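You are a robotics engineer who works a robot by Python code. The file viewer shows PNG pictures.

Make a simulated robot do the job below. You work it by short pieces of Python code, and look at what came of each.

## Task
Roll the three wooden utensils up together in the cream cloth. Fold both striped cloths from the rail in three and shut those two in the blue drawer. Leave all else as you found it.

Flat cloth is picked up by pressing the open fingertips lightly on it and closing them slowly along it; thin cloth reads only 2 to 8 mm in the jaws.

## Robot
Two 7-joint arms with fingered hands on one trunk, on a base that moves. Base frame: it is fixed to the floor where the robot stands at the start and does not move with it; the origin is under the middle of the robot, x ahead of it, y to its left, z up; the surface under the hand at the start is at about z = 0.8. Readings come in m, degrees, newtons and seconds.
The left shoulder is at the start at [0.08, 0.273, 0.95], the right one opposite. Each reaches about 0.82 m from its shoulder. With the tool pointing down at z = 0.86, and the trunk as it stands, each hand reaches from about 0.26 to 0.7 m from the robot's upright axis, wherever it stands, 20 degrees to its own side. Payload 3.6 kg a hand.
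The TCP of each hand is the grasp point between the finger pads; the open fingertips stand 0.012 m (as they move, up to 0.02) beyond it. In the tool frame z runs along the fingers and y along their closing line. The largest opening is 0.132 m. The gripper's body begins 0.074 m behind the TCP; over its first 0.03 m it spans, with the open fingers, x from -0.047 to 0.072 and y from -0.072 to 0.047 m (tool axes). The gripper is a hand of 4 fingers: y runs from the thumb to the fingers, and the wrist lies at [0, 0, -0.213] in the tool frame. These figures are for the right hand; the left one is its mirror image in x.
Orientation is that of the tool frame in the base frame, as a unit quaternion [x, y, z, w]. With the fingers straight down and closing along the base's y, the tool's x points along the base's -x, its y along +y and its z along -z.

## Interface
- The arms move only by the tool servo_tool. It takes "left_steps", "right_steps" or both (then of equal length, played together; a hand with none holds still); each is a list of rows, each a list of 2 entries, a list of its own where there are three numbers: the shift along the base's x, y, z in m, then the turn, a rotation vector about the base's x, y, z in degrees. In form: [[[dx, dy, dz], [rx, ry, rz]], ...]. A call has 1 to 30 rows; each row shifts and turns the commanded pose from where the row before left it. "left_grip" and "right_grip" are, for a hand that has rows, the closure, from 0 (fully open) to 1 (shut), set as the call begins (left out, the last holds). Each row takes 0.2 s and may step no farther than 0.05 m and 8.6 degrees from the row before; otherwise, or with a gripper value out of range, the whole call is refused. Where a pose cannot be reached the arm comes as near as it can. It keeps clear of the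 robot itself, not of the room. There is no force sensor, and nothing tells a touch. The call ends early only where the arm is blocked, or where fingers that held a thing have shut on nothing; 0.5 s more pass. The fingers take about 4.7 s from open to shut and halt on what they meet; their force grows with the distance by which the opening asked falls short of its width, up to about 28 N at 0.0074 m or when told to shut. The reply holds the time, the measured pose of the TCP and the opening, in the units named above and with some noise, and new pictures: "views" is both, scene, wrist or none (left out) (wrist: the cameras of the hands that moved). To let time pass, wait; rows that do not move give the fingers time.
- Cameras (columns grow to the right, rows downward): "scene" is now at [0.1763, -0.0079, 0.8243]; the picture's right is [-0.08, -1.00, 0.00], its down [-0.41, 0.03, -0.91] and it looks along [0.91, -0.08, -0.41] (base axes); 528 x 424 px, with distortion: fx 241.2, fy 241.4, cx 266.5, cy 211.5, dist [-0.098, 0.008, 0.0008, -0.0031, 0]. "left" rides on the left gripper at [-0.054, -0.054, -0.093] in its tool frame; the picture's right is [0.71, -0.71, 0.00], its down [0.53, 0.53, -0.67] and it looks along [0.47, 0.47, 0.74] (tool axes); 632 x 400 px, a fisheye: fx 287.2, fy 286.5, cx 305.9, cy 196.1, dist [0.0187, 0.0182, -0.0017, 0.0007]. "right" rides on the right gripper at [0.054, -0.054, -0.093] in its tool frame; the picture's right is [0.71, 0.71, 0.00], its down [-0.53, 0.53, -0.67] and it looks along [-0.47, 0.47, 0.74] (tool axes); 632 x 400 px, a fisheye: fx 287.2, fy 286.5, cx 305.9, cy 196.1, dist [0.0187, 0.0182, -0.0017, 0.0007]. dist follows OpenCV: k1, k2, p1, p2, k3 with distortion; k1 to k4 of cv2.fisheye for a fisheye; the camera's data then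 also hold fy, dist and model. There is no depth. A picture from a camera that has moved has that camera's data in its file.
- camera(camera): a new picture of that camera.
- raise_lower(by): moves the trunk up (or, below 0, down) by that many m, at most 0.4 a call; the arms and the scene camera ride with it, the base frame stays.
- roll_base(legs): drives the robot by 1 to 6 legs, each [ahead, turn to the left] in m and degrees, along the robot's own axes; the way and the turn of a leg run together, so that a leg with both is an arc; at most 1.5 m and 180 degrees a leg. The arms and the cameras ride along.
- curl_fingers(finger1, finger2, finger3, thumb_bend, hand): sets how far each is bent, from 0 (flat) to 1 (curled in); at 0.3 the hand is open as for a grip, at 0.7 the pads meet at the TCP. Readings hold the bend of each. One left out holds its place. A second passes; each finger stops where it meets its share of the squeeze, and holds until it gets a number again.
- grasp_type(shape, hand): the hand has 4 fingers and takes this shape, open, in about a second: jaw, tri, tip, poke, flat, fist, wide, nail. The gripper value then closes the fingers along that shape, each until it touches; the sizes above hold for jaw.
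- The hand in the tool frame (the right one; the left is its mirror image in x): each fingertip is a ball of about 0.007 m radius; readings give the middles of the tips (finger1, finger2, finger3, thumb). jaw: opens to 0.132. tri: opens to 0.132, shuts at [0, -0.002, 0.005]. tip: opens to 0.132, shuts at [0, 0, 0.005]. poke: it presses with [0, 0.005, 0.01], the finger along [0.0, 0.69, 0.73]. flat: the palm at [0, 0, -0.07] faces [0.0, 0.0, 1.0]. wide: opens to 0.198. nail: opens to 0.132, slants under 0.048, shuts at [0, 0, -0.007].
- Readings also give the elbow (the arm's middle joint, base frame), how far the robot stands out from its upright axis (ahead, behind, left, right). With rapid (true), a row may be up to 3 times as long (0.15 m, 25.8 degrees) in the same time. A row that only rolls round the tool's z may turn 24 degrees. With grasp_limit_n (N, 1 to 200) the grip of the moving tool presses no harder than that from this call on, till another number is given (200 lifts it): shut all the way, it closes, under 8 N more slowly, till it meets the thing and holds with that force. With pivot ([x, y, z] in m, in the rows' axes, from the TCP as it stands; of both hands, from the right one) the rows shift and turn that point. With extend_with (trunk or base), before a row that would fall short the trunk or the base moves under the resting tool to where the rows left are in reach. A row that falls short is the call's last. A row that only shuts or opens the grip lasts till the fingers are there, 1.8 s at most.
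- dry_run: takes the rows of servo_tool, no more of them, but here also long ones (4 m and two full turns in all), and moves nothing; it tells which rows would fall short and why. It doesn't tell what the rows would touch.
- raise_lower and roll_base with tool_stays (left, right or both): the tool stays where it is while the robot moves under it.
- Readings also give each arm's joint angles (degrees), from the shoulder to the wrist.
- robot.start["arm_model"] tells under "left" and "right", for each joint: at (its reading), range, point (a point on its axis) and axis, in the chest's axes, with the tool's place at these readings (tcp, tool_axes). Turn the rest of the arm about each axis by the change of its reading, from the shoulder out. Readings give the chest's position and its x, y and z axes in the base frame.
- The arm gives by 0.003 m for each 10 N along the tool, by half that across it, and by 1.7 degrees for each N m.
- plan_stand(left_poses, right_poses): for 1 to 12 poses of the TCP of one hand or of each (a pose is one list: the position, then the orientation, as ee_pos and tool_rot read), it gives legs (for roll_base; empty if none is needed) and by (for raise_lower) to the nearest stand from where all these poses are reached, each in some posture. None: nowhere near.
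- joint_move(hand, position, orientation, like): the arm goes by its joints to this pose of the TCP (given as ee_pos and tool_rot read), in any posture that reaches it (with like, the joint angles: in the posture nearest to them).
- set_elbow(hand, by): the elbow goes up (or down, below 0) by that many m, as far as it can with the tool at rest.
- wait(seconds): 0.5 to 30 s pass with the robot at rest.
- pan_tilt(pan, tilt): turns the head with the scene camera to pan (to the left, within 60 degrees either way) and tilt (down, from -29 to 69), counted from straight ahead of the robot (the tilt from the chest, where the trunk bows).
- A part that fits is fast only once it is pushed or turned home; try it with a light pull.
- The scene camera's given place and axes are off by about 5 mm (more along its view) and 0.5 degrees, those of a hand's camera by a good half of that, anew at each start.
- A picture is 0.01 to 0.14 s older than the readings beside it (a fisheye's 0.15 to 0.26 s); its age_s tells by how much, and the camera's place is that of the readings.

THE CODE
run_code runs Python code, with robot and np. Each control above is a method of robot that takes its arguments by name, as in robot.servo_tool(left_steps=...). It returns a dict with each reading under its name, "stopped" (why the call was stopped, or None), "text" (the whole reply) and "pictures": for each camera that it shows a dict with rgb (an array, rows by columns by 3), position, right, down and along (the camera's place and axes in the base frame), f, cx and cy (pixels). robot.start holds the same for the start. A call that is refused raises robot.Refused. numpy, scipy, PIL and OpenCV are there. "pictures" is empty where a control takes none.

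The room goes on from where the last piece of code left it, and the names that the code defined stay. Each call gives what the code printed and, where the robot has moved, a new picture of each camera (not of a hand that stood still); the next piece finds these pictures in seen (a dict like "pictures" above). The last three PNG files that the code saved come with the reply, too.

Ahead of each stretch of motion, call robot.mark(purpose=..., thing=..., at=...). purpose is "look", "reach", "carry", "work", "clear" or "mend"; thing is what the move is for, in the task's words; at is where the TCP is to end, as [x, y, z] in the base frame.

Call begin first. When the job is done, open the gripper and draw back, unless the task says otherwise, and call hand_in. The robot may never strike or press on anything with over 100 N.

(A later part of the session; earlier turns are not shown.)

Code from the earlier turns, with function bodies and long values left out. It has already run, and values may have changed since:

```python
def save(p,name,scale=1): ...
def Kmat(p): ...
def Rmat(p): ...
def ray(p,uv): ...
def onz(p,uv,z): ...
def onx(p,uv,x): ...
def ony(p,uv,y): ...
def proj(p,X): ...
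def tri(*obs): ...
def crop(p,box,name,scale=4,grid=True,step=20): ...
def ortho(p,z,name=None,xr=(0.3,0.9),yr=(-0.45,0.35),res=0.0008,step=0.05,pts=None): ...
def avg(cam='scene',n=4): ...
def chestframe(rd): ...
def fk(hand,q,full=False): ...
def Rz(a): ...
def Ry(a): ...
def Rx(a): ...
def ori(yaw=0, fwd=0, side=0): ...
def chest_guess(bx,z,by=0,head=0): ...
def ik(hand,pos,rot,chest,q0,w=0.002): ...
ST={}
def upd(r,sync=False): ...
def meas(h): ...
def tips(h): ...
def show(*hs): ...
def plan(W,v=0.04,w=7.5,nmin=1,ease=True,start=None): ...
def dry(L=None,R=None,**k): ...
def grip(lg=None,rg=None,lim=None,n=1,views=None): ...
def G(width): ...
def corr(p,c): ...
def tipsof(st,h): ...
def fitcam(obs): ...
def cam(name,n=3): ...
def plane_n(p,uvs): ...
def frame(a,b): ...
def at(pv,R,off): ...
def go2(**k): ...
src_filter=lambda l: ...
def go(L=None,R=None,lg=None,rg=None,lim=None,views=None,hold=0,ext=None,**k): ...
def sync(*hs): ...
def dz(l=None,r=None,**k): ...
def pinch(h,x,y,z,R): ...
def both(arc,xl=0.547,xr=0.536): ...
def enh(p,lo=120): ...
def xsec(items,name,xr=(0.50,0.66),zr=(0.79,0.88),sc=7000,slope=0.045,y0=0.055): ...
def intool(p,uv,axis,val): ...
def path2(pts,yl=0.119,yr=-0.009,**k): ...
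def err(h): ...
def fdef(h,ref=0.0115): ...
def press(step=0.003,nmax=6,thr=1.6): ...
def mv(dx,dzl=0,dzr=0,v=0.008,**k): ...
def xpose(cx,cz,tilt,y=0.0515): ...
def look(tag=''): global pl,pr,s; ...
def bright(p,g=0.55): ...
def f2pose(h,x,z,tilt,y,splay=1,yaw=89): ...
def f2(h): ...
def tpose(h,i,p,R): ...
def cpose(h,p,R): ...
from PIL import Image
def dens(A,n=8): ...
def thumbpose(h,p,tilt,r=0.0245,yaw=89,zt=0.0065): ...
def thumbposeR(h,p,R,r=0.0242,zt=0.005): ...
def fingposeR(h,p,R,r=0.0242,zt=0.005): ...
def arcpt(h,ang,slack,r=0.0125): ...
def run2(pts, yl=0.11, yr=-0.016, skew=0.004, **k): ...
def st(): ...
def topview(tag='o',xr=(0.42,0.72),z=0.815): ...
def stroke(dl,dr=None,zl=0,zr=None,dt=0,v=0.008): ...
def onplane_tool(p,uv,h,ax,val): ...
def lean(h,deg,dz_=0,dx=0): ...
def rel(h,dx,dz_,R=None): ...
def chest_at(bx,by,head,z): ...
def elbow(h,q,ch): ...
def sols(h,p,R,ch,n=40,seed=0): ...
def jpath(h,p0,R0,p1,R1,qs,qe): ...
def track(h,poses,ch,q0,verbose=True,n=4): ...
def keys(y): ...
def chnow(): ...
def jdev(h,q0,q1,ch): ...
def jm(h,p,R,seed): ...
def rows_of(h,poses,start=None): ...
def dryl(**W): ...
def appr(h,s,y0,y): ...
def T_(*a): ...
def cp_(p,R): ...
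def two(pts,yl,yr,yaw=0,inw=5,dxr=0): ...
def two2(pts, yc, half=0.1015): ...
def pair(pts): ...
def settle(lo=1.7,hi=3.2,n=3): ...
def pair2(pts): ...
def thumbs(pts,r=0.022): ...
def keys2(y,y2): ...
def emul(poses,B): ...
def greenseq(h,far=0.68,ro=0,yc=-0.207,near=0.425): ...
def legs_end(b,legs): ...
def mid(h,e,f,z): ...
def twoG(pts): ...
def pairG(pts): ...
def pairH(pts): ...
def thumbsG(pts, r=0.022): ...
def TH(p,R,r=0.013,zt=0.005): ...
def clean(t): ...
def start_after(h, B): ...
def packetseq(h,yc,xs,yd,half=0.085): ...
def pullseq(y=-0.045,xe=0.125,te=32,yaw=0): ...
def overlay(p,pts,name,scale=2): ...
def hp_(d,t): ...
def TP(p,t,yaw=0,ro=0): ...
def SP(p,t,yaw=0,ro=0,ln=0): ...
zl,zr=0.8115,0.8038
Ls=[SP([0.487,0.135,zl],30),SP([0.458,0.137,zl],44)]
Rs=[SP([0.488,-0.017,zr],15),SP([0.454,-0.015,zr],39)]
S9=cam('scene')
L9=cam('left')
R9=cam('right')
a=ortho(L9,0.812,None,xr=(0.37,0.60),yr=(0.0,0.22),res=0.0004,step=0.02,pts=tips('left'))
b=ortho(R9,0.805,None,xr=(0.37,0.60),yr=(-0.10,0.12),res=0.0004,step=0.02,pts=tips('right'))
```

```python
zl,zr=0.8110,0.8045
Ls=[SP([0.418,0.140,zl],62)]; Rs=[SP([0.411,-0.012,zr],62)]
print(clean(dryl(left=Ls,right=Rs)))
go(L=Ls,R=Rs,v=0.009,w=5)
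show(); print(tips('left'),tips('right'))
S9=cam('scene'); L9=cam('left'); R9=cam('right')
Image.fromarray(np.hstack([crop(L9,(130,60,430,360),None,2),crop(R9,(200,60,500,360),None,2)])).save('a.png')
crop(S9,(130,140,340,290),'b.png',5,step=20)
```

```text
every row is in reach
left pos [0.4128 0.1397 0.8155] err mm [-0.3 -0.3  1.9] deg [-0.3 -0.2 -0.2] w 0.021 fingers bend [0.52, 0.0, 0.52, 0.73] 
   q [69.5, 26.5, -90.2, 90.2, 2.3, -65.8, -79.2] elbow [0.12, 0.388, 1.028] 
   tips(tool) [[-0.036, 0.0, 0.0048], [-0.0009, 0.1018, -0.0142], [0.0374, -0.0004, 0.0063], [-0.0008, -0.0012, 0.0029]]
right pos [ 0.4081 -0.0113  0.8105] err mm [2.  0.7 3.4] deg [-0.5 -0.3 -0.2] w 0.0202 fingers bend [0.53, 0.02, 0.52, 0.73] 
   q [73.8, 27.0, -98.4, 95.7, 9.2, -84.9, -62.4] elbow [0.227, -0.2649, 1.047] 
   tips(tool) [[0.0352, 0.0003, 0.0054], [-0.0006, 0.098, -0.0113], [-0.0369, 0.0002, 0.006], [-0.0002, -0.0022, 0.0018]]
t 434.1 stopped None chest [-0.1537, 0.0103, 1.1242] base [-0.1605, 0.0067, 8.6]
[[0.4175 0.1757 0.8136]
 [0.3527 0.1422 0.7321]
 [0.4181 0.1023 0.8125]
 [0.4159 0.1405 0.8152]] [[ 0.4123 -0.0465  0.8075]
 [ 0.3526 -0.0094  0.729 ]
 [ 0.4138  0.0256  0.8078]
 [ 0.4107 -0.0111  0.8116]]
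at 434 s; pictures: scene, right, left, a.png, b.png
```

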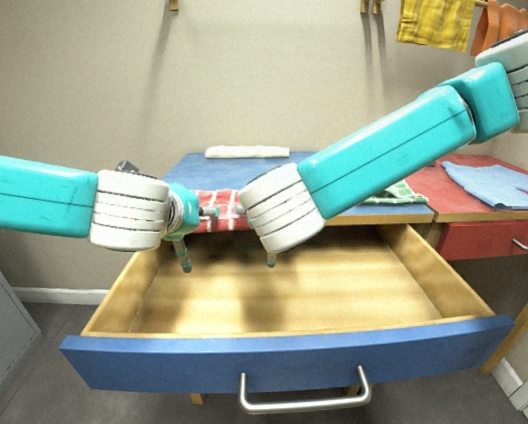

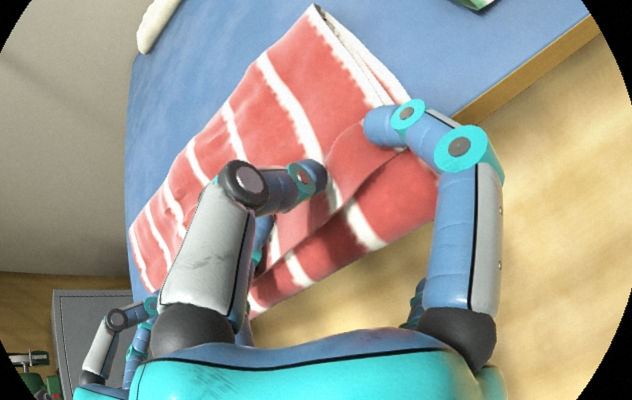

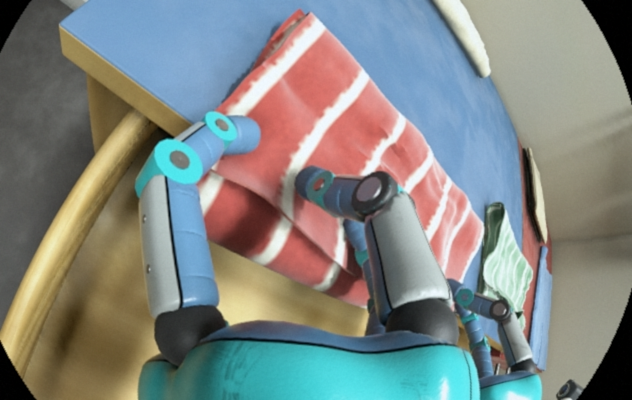

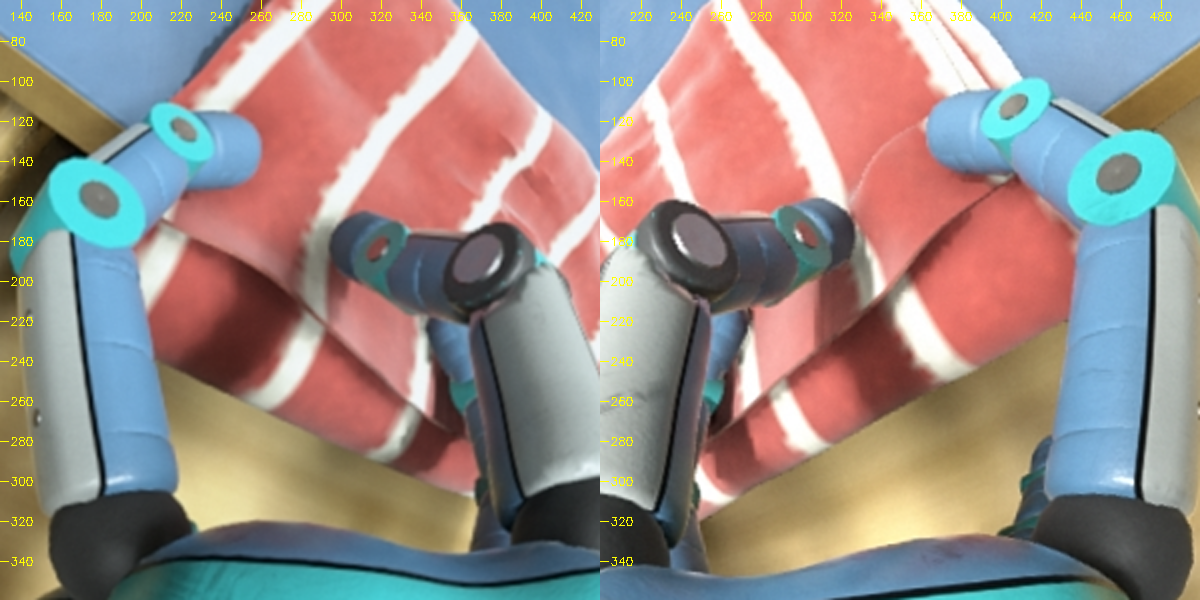

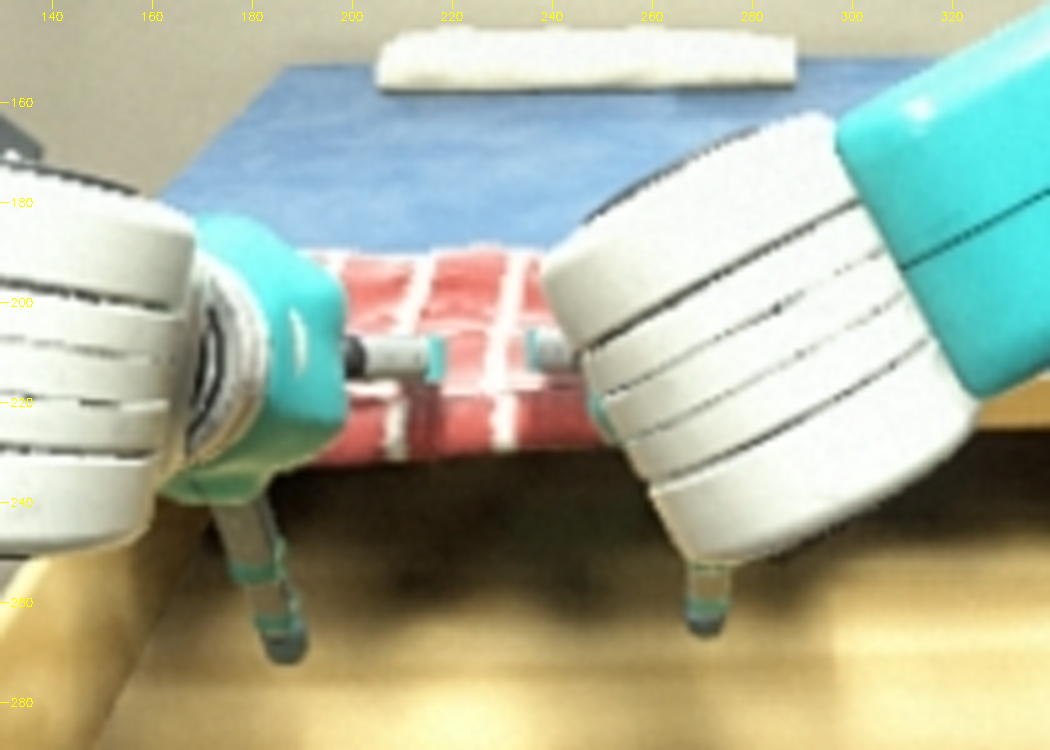

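```python
robot.mark(purpose='reach',thing='folded red striped cloth',at=[0.41,0.064,0.812])
upd(robot.curl_fingers(finger2=0.8,hand='right'))
upd(robot.curl_fingers(finger2=0.8,hand='left'))
show()
for i in range(3):
    if min(ST['left_bend'][1],ST['right_bend'][1])>0.6: break
    upd(robot.wait(seconds=0.7)); print(ST['time_s'],ST['left_bend'],ST['right_bend'])
show(); print(tips('left'),tips('right'))
S9=cam('scene'); L9=cam('left'); R9=cam('right')
Image.fromarray(np.hstack([crop(L9,(130,60,430,360),None,2),crop(R9,(200,60,500,360),None,2)])).save('a.png')
crop(S9,(130,140,340,290),'b.png',5,step=20)
```

```text
left pos [0.4129 0.1398 0.8155] err mm [-0.2 -0.2  1.9] deg [-0.3 -0.2 -0.2] w 0.021 fingers bend [0.52, 0.29, 0.52, 0.73] 
   q [69.5, 26.5, -90.2, 90.2, 2.3, -65.8, -79.2] elbow [0.1209, 0.387, 1.028] 
   tips(tool) [[-0.036, 0.0, 0.0048], [0.0002, 0.0737, 0.006], [0.0374, -0.0004, 0.0063], [-0.0008, -0.0012, 0.0029]]
right pos [ 0.4075 -0.0111  0.8106] err mm [1.4 0.9 3.5] deg [-0.6 -0.5 -0.2] w 0.0204 fingers bend [0.53, 0.54, 0.52, 0.73] 
   q [73.8, 26.9, -98.4, 95.7, 9.2, -85.1, -62.4] elbow [0.2262, -0.265, 1.0471] 
   tips(tool) [[0.0352, 0.0003, 0.0054], [0.0001, 0.032, 0.0075], [-0.0369, 0.0002, 0.006], [-0.0002, -0.0022, 0.0018]]
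t 436.7 stopped None chest [-0.1539, 0.0103, 1.1242] base [-0.1605, 0.0067, 8.6]
437.4 [0.52, 0.41, 0.52, 0.73] [0.53, 0.54, 0.52, 0.73]
438.1 [0.52, 0.5, 0.52, 0.74] [0.53, 0.54, 0.52, 0.73]
438.8 [0.52, 0.51, 0.52, 0.77] [0.53, 0.54, 0.52, 0.73]
left pos [0.4112 0.1397 0.8155] err mm [-1.9 -0.3  1.9] deg [-0.3  0.2 -0.2] w 0.0213 fingers bend [0.52, 0.51, 0.52, 0.77] 
   q [69.5, 26.6, -90.2, 90.5, 2.7, -65.9, -79.3] elbow [0.12, 0.388, 1.0281] 
   tips(tool) [[-0.036, 0.0, 0.0048], [-0.0009, 0.0318, 0.0145], [0.0374, -0.0004, 0.0063], [-0.0004, 0.0005, -0.0006]]
right pos [ 0.4072 -0.011   0.8105] err mm [1.1 1.  3.4] deg [-0.7 -0.3 -0.2] w 0.0204 fingers bend [0.53, 0.54, 0.52, 0.73] 
   q [73.8, 26.9, -98.4, 95.7, 9.3, -85.1, -62.5] elbow [0.2262, -0.264, 1.0468] 
   tips(tool) [[0.0352, 0.0003, 0.0054], [0.0001, 0.032, 0.0075], [-0.0369, 0.0002, 0.006], [-0.0002, -0.0022, 0.0018]]
t 438.8 stopped None chest [-0.154, 0.0101, 1.1243] base [-0.1606, 0.0067, 8.6]
[[0.4159 0.1757 0.8136]
 [0.409  0.141  0.7806]
 [0.4165 0.1023 0.8125]
 [0.4104 0.1401 0.8153]] [[ 0.4115 -0.0462  0.8076]
 [ 0.399  -0.0109  0.7787]
 [ 0.4128  0.0258  0.8077]
 [ 0.4098 -0.0108  0.8116]]
at 439 s; pictures: scene, a.png, b.png
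```

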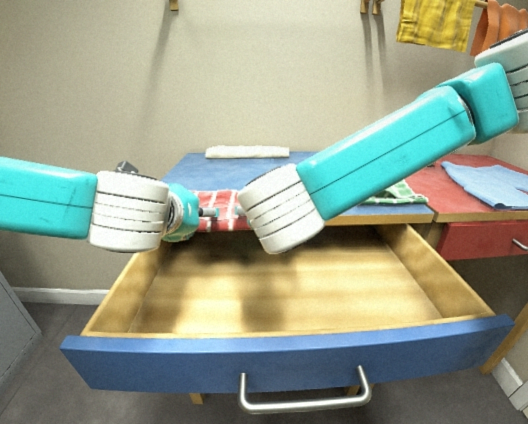

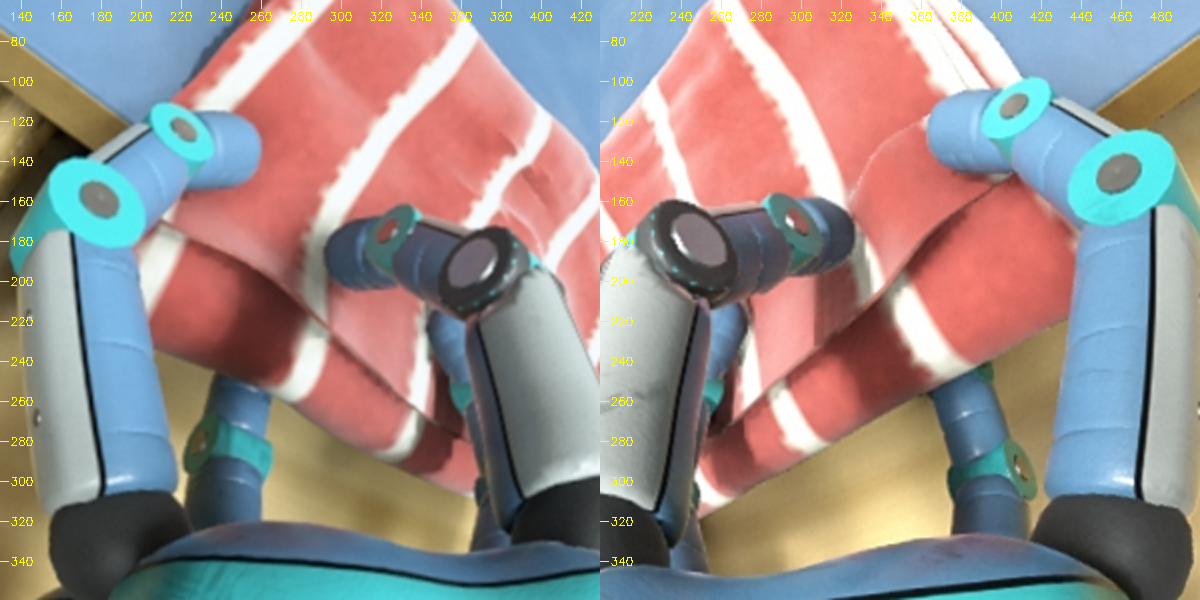

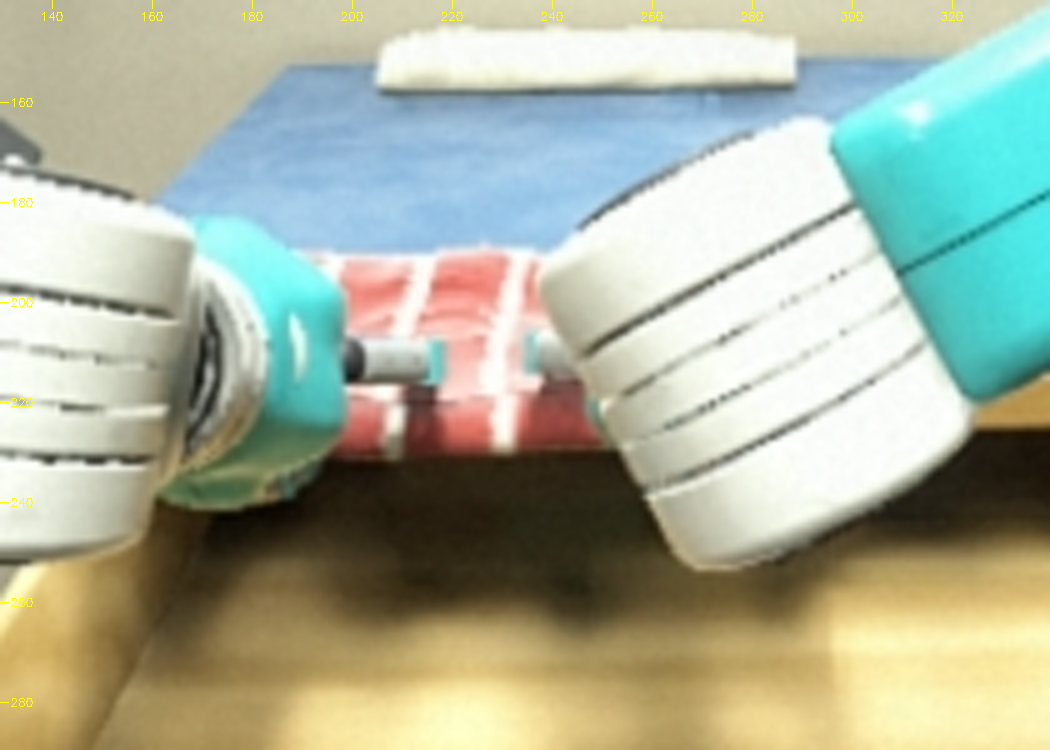

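```python
robot.mark(purpose='work',thing='folded red striped cloth',at=[0.408,0.064,0.815])
Ls=[SP([0.4145,0.140,0.8115],46)]; Rs=[SP([0.4085,-0.012,0.8055],46)]
go(L=Ls,R=Rs,v=0.004,w=4,hold=2)
show(); print(tips('left'),tips('right'))
S9=cam('scene'); L9=cam('left'); R9=cam('right')
Image.fromarray(np.hstack([crop(L9,(130,60,430,360),None,2),crop(R9,(200,60,500,360),None,2)])).save('a.png')
crop(S9,(130,140,340,290),'b.png',5,step=20)
```

```text
left pos [0.4104 0.1398 0.8172] err mm [-0.1 -0.2  1.8] deg [-0.  -0.   0.1] w 0.0224 fingers bend [0.52, 0.59, 0.52, 0.76] 
   q [75.9, 27.3, -88.3, 87.9, 28.4, -62.5, -91.3] elbow [0.1342, 0.3832, 1.064] 
   tips(tool) [[-0.036, 0.0, 0.0048], [0.0004, 0.0205, 0.0113], [0.0374, -0.0004, 0.0063], [-0.0002, 0.0033, -0.0042]]
right pos [ 0.406  -0.0109  0.8119] err mm [1.5 1.1 2.5] deg [-0.4 -0.2 -0.2] w 0.0207 fingers bend [0.53, 0.63, 0.52, 0.73] 
   q [76.3, 30.5, -91.9, 95.5, 28.5, -77.3, -72.6] elbow [0.232, -0.2772, 1.0702] 
   tips(tool) [[0.0359, -0.0004, 0.0055], [0.0002, 0.0195, 0.0038], [-0.0369, 0.0002, 0.006], [-0.0002, -0.0022, 0.0018]]
t 440.7 stopped None chest [-0.1537, 0.0101, 1.1249] base [-0.1605, 0.0067, 8.6]
[[0.4142 0.1758 0.8143]
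 [0.4043 0.1397 0.7946]
 [0.4148 0.1024 0.8127]
 [0.4051 0.14   0.8177]] [[ 0.4097 -0.0468  0.8082]
 [ 0.3952 -0.0109  0.7952]
 [ 0.4107  0.026   0.8078]
 [ 0.4088 -0.0107  0.8122]]
at 441 s; pictures: scene, right, left, a.png, b.png
```

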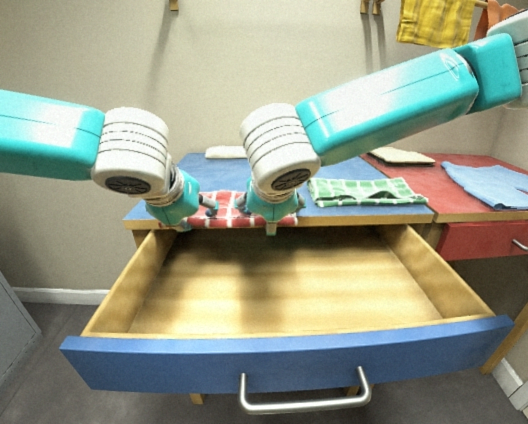

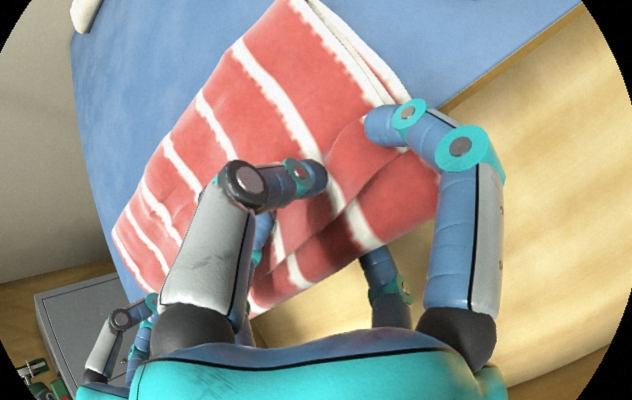

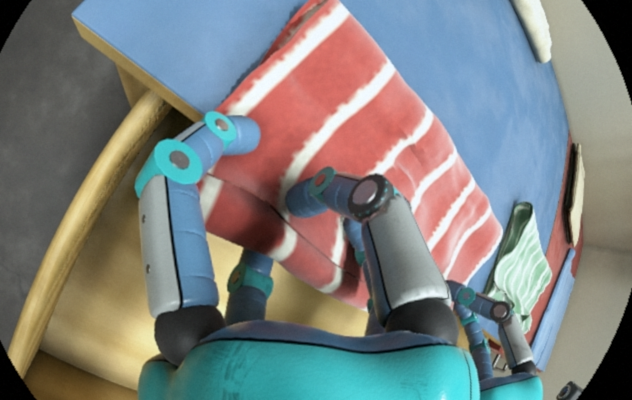

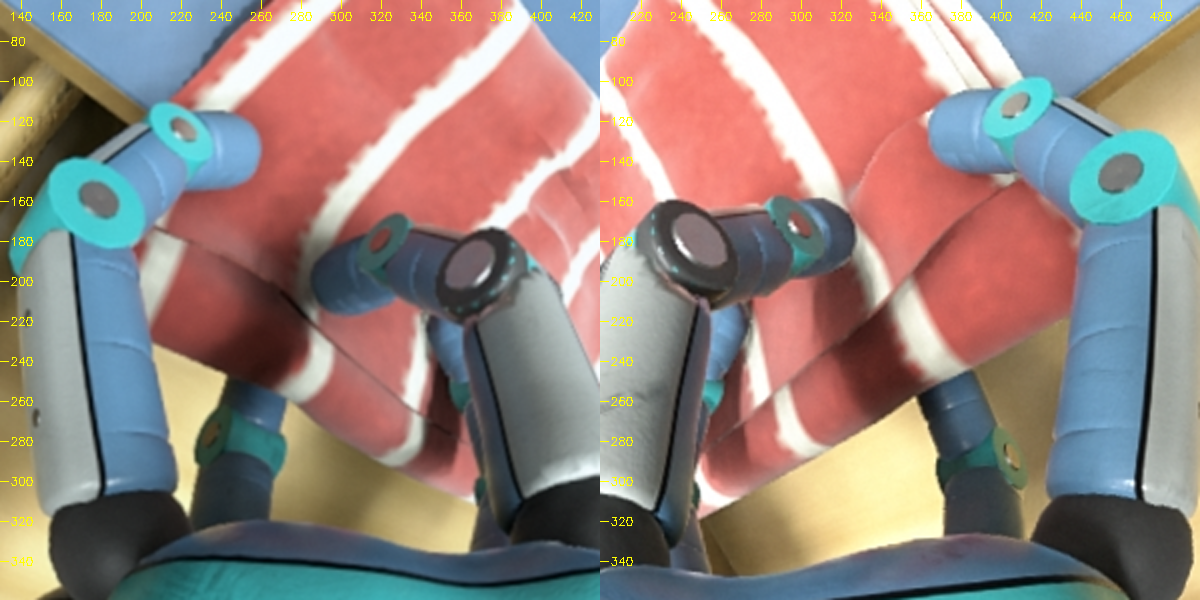

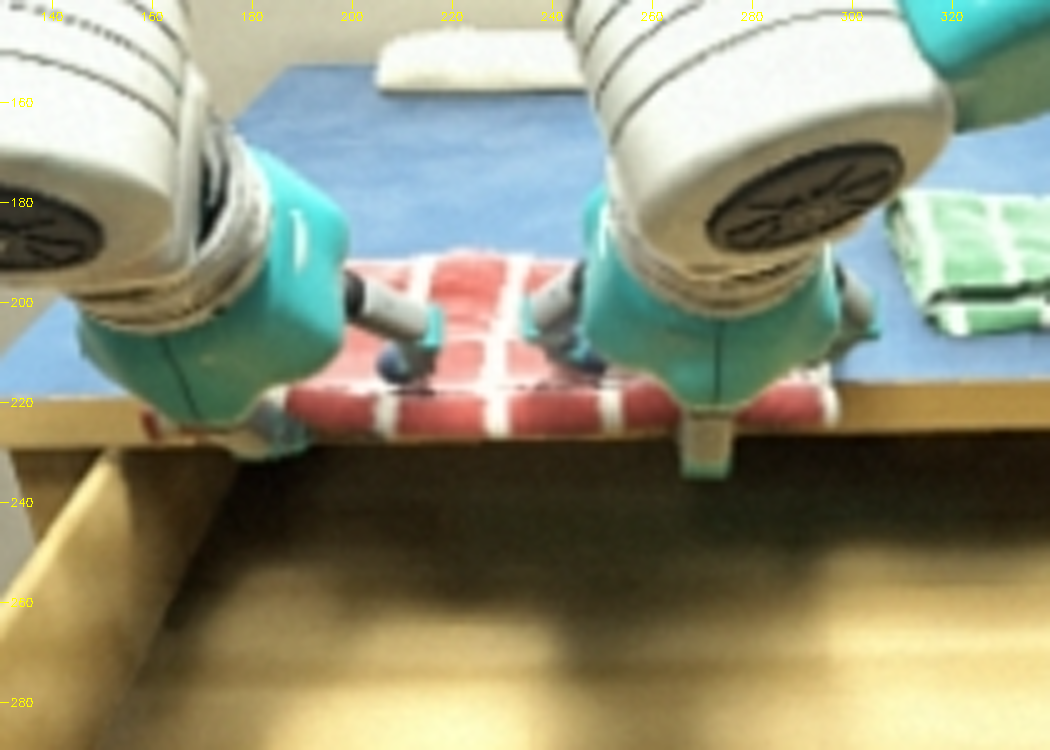

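```python
robot.mark(purpose='carry',thing='folded red striped cloth',at=[0.32,0.08,0.70])
Ls=[SP([0.394,0.141,0.824],52)]; Rs=[SP([0.389,-0.011,0.818],52)]
go(L=Ls,R=Rs,v=0.006,w=4)
show(); print(tips('left'),tips('right'))
S9=cam('scene'); L9=cam('left'); R9=cam('right')
Image.fromarray(np.hstack([crop(L9,(200,110,400,310),None,3),crop(R9,(230,110,430,310),None,3)])).save('a.png')
crop(S9,(130,140,340,290),'b.png',5,step=20)
```

```text
left pos [0.3894 0.1412 0.8292] err mm [-0.2  0.2  1.8] deg [0.2 0.2 0. ] w 0.0224 fingers bend [0.52, 0.59, 0.52, 0.75] 
   q [74.3, 29.6, -89.2, 96.5, 18.6, -68.1, -84.8] elbow [0.1271, 0.397, 1.0589] 
   tips(tool) [[-0.036, 0.0, 0.0048], [0.0004, 0.0205, 0.0113], [0.0374, -0.0004, 0.0063], [-0.0002, 0.0033, -0.0042]]
right pos [ 0.3851 -0.0101  0.8208] err mm [ 0.5  0.9 -0.6] deg [-0.2 -0.  -0.3] w 0.021 fingers bend [0.52, 0.63, 0.52, 0.73] 
   q [75.9, 30.0, -93.9, 101.6, 21.4, -84.1, -66.8] elbow [0.231, -0.276, 1.0659] 
   tips(tool) [[0.0359, -0.0004, 0.0055], [0.0002, 0.0195, 0.0038], [-0.0369, 0.0002, 0.006], [-0.0002, -0.0022, 0.0018]]
t 442.3 stopped None chest [-0.1532, 0.0103, 1.1248] base [-0.1605, 0.0067, 8.6]
[[0.3935 0.1772 0.8269]
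 [0.3856 0.1412 0.8061]
 [0.3942 0.1038 0.825 ]
 [0.3841 0.1415 0.8292]] [[ 0.3891 -0.046   0.8173]
 [ 0.3761 -0.01    0.8031]
 [ 0.3903  0.0268  0.8173]
 [ 0.3879 -0.0099  0.8214]]
at 442 s; pictures: scene, right, left, a.png, b.png
```

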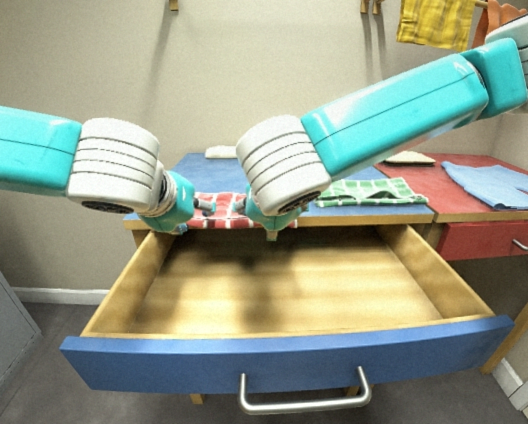

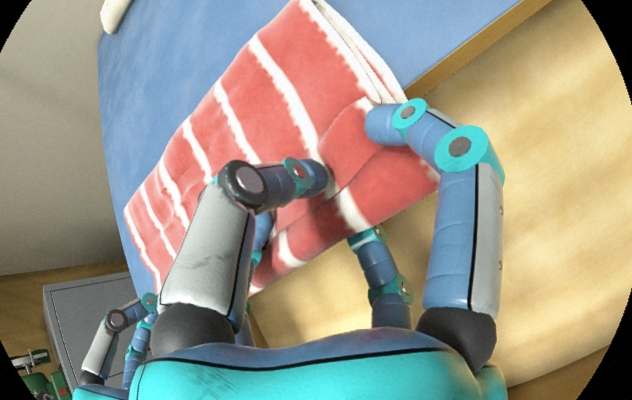

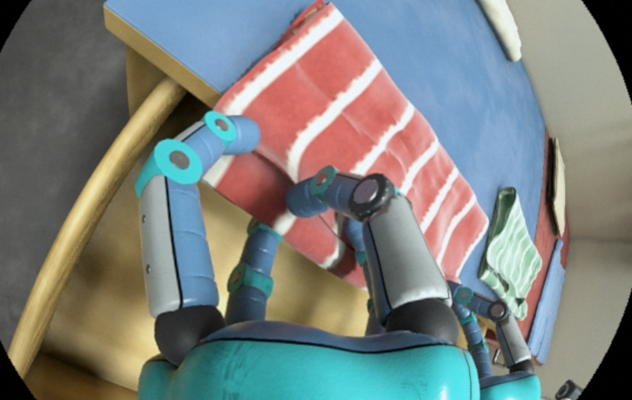

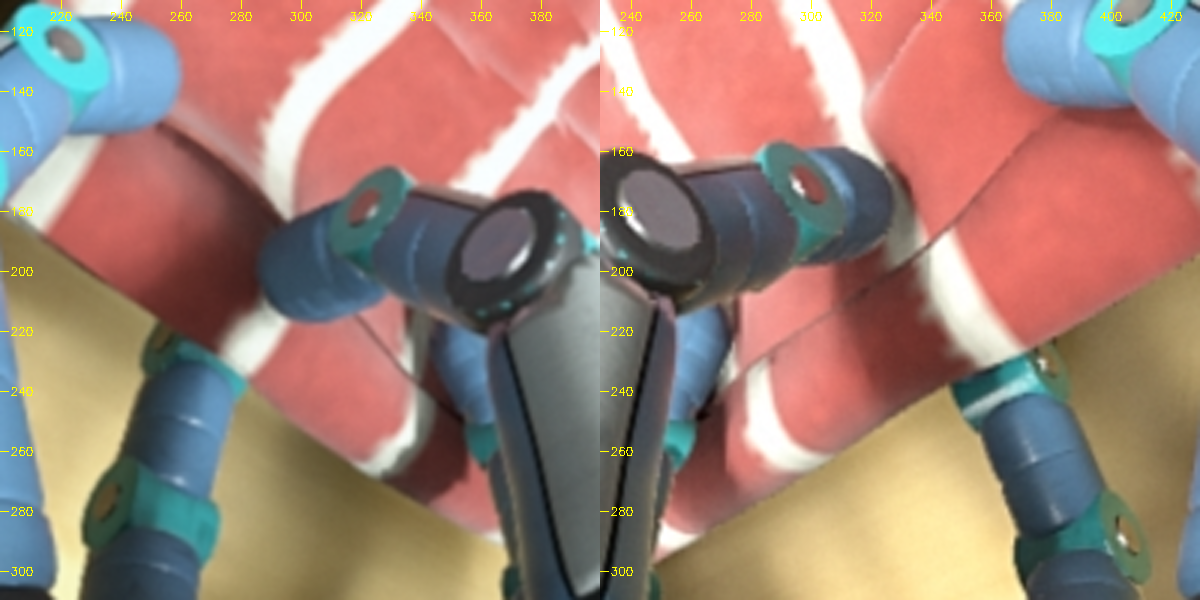

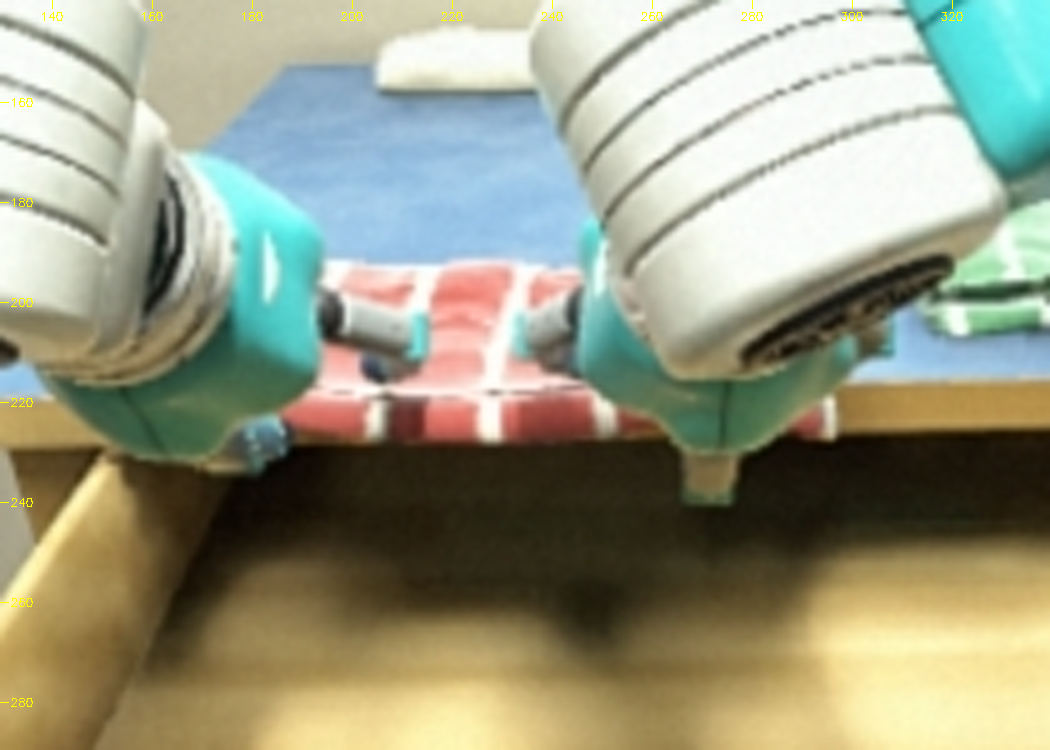

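```python
robot.mark(purpose='mend',thing='folded red striped cloth',at=[0.415,0.065,0.838])
upd(robot.curl_fingers(finger2=0.55,thumb_bend=0.65,hand='left'))
upd(robot.curl_fingers(finger2=0.55,thumb_bend=0.65,hand='right'))
show(); print(tips('left'),tips('right'))
def F2P(h,p,t):
    R=ori(89,t); return (np.array(p,float)-R.apply(np.array(ST[h+'_fingertips'][1])),R)
Ls=[F2P('left',[0.388,0.141,0.809],58),F2P('left',[0.408,0.141,0.8115],62)]; Rs=[F2P('right',[0.379,-0.011,0.803],58),F2P('right',[0.399,-0.011,0.805],62)]
print(clean(dryl(left=Ls,right=Rs)))
go(L=Ls,R=Rs,v=0.01,w=4)
show(); print(tips('left'),tips('right'))
S9=cam('scene'); L9=cam('left'); R9=cam('right')
Image.fromarray(np.hstack([crop(L9,(130,60,430,360),None,2),crop(R9,(200,60,500,360),None,2)])).save('a.png')
a=ortho(L9,0.822,None,xr=(0.33,0.52),yr=(0.0,0.22),res=0.0004,step=0.02,pts=tips('left')); b=ortho(R9,0.815,None,xr=(0.33,0.52),yr=(-0.10,0.12),res=0.0004,step=0.02,pts=tips('right'))
Image.fromarray(np.hstack([a,b])).save('c.png')
crop(S9,(130,140,340,290),'b.png',5,step=20)
```

```text
left pos [0.3893 0.1411 0.829 ] err mm [-0.3  0.1  1.6] deg [ 0.1  0.1 -0. ] w 0.0241 fingers bend [0.52, 0.53, 0.52, 0.65] 
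   q [74.3, 29.6, -89.2, 96.5, 18.6, -68.1, -84.8] elbow [0.1271, 0.397, 1.0589] 
   tips(tool) [[-0.036, 0.0, 0.0048], [0.0001, 0.0349, 0.0063], [0.0374, -0.0004, 0.0063], [0.0003, -0.0151, 0.0053]]
right pos [ 0.3852 -0.0102  0.8206] err mm [ 0.6  0.8 -0.8] deg [-0.1  0.1 -0.2] w 0.0238 fingers bend [0.52, 0.55, 0.52, 0.65] 
   q [75.8, 30.0, -93.9, 101.5, 21.4, -84.1, -66.8] elbow [0.231, -0.276, 1.0659] 
   tips(tool) [[0.0359, -0.0004, 0.0055], [0.0, 0.0323, 0.0054], [-0.0369, 0.0002, 0.006], [0.0006, -0.0148, 0.0052]]
t 445.0 stopped None chest [-0.1532, 0.0102, 1.1248] base [-0.1605, 0.0067, 8.6]
[[0.3935 0.1771 0.8266]
 [0.3727 0.1417 0.7977]
 [0.3941 0.1037 0.8248]
 [0.4028 0.1405 0.8376]] [[ 0.3893 -0.0461  0.8171]
 [ 0.3695 -0.0097  0.7919]
 [ 0.3903  0.0267  0.8172]
 [ 0.3984 -0.0111  0.829 ]]
every row is in reach
left pos [0.4188 0.1408 0.846 ] err mm [-0.   0.3  0.7] deg [-0.1  0.   0.2] w 0.0241 fingers bend [0.52, 0.55, 0.52, 0.65] 
   q [73.3, 28.1, -89.7, 92.7, 6.7, -67.1, -80.3] elbow [0.1271, 0.391, 1.0511] 
   tips(tool) [[-0.036, 0.0, 0.0048], [0.0006, 0.0312, 0.0051], [0.0374, -0.0004, 0.0063], [0.0003, -0.0151, 0.0053]]
right pos [ 0.4097 -0.0104  0.8357] err mm [ 0.3  1.2 -0.4] deg [ 0.2  0.1 -0.1] w 0.0238 fingers bend [0.52, 0.55, 0.52, 0.65] 
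   q [76.0, 29.1, -96.6, 99.0, 11.7, -85.6, -63.5] elbow [0.2311, -0.2709, 1.064] 
   tips(tool) [[0.0359, -0.0004, 0.0055], [0.0, 0.0323, 0.0054], [-0.0369, 0.0002, 0.006], [0.0006, -0.0148, 0.0052]]
t 446.6 stopped None chest [-0.1532, 0.0103, 1.1248] base [-0.1606, 0.0067, 8.6]
[[0.4232 0.1768 0.8442]
 [0.4086 0.1406 0.8161]
 [0.4244 0.1034 0.8429]
 [0.4306 0.1403 0.8568]] [[ 0.4144 -0.0463  0.8328]
 [ 0.3993 -0.0097  0.8047]
 [ 0.4153  0.0265  0.8334]
 [ 0.4212 -0.0113  0.8463]]
at 447 s; pictures: scene, right, left, a.png, c.png, b.png
```

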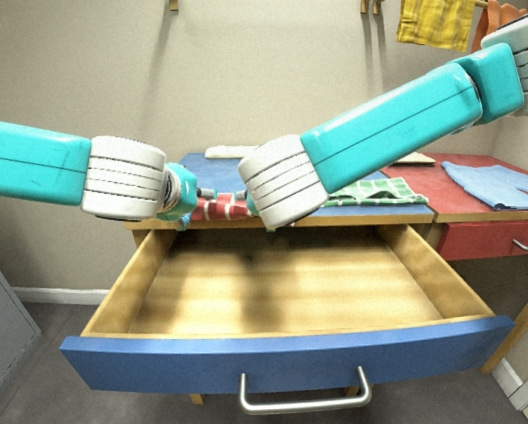

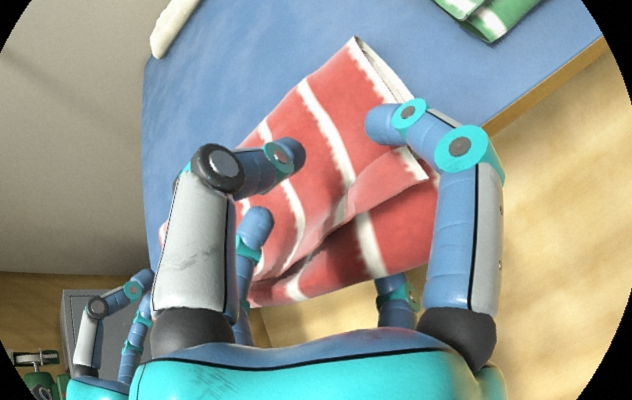

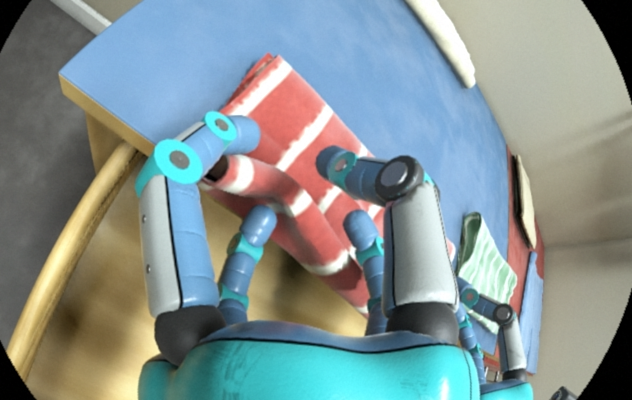

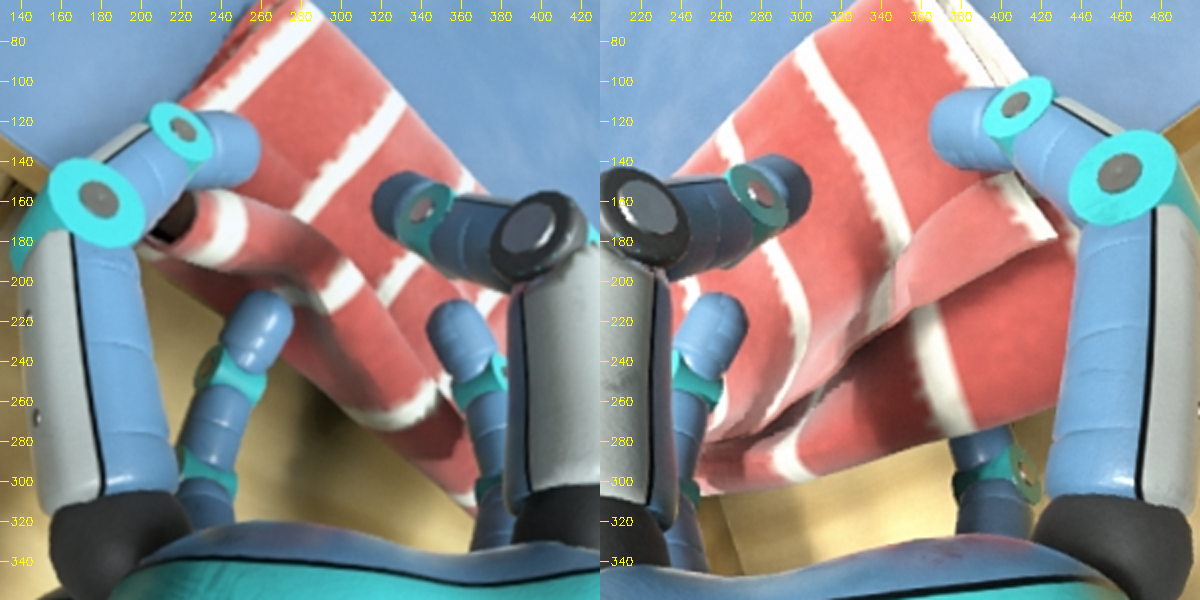

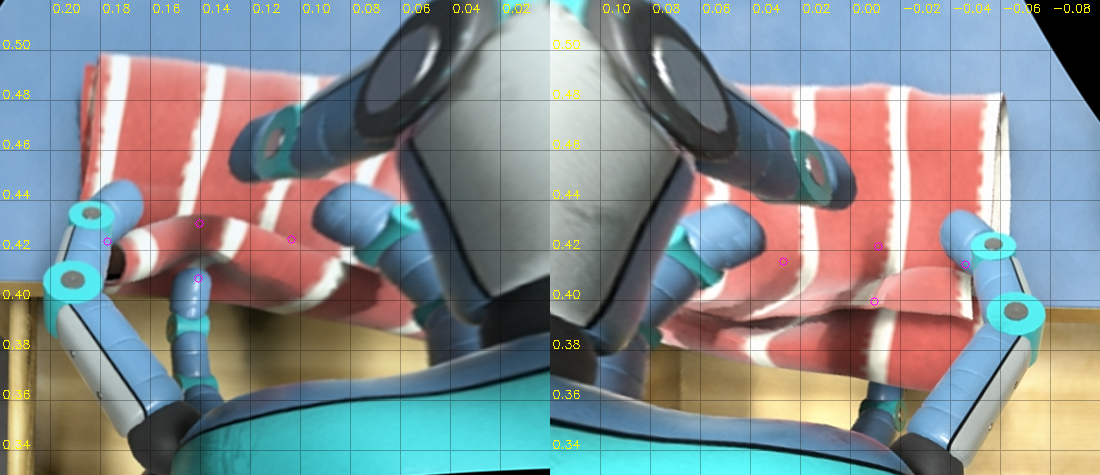

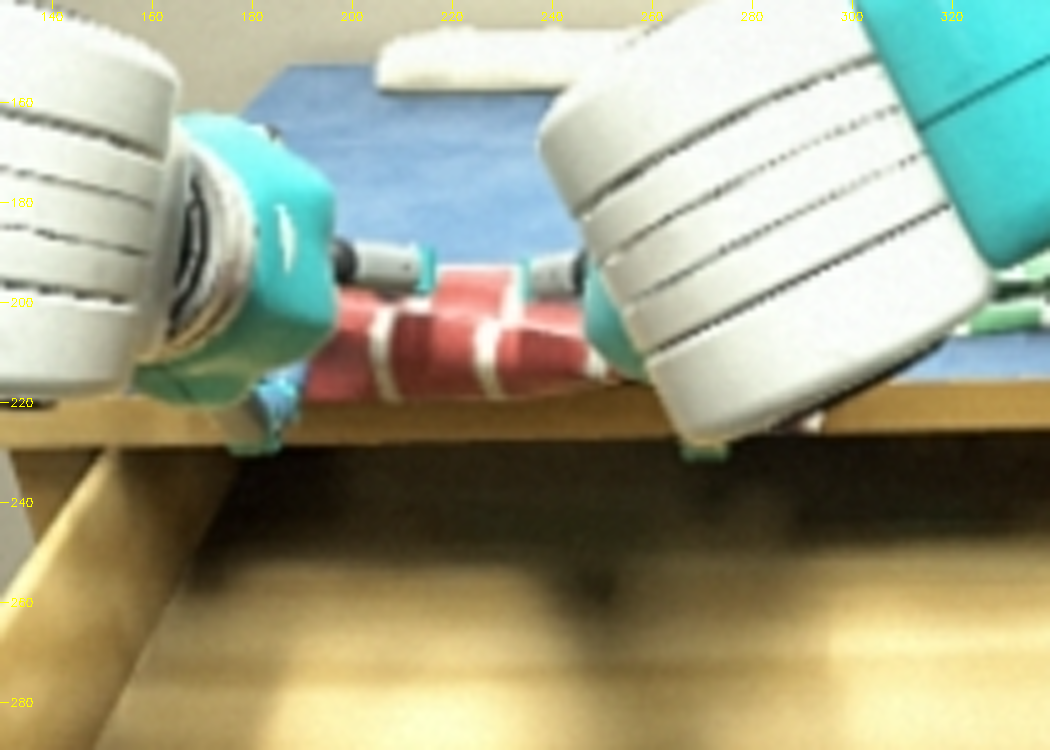

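```python
upd(robot.curl_fingers(finger2=0.33,hand='left'))
show('left'); print(tips('left'))
S9=cam('scene'); L9=cam('left'); R9=cam('right')
Image.fromarray(np.hstack([crop(L9,(130,40,430,360),None,2),crop(R9,(200,40,500,360),None,2)])).save('a.png')
a=ortho(L9,0.815,None,xr=(0.33,0.52),yr=(0.0,0.22),res=0.0004,step=0.02,pts=tips('left')); b=ortho(R9,0.815,None,xr=(0.33,0.52),yr=(-0.10,0.12),res=0.0004,step=0.02,pts=tips('right'))
Image.fromarray(np.hstack([a,b])).save('c.png')
crop(S9,(130,140,340,290),'b.png',5,step=20)
```

```text
left pos [0.4187 0.1409 0.846 ] err mm [-0.1  0.4  0.7] deg [-0.1  0.   0.2] w 0.0241 fingers bend [0.52, 0.38, 0.52, 0.65] 
   q [73.2, 28.2, -89.7, 92.7, 6.7, -67.1, -80.3] elbow [0.1271, 0.391, 1.0511] 
   tips(tool) [[-0.036, 0.0, 0.0048], [-0.0006, 0.058, 0.0061], [0.0374, -0.0004, 0.0063], [0.0003, -0.0151, 0.0053]]
t 448.0 stopped None chest [-0.1532, 0.0102, 1.1248] base [-0.1605, 0.0067, 8.6]
[[0.4231 0.1769 0.8442]
 [0.3968 0.1423 0.7919]
 [0.4243 0.1035 0.8429]
 [0.4305 0.1404 0.8568]]
at 448 s; pictures: scene, a.png, c.png, b.png
```

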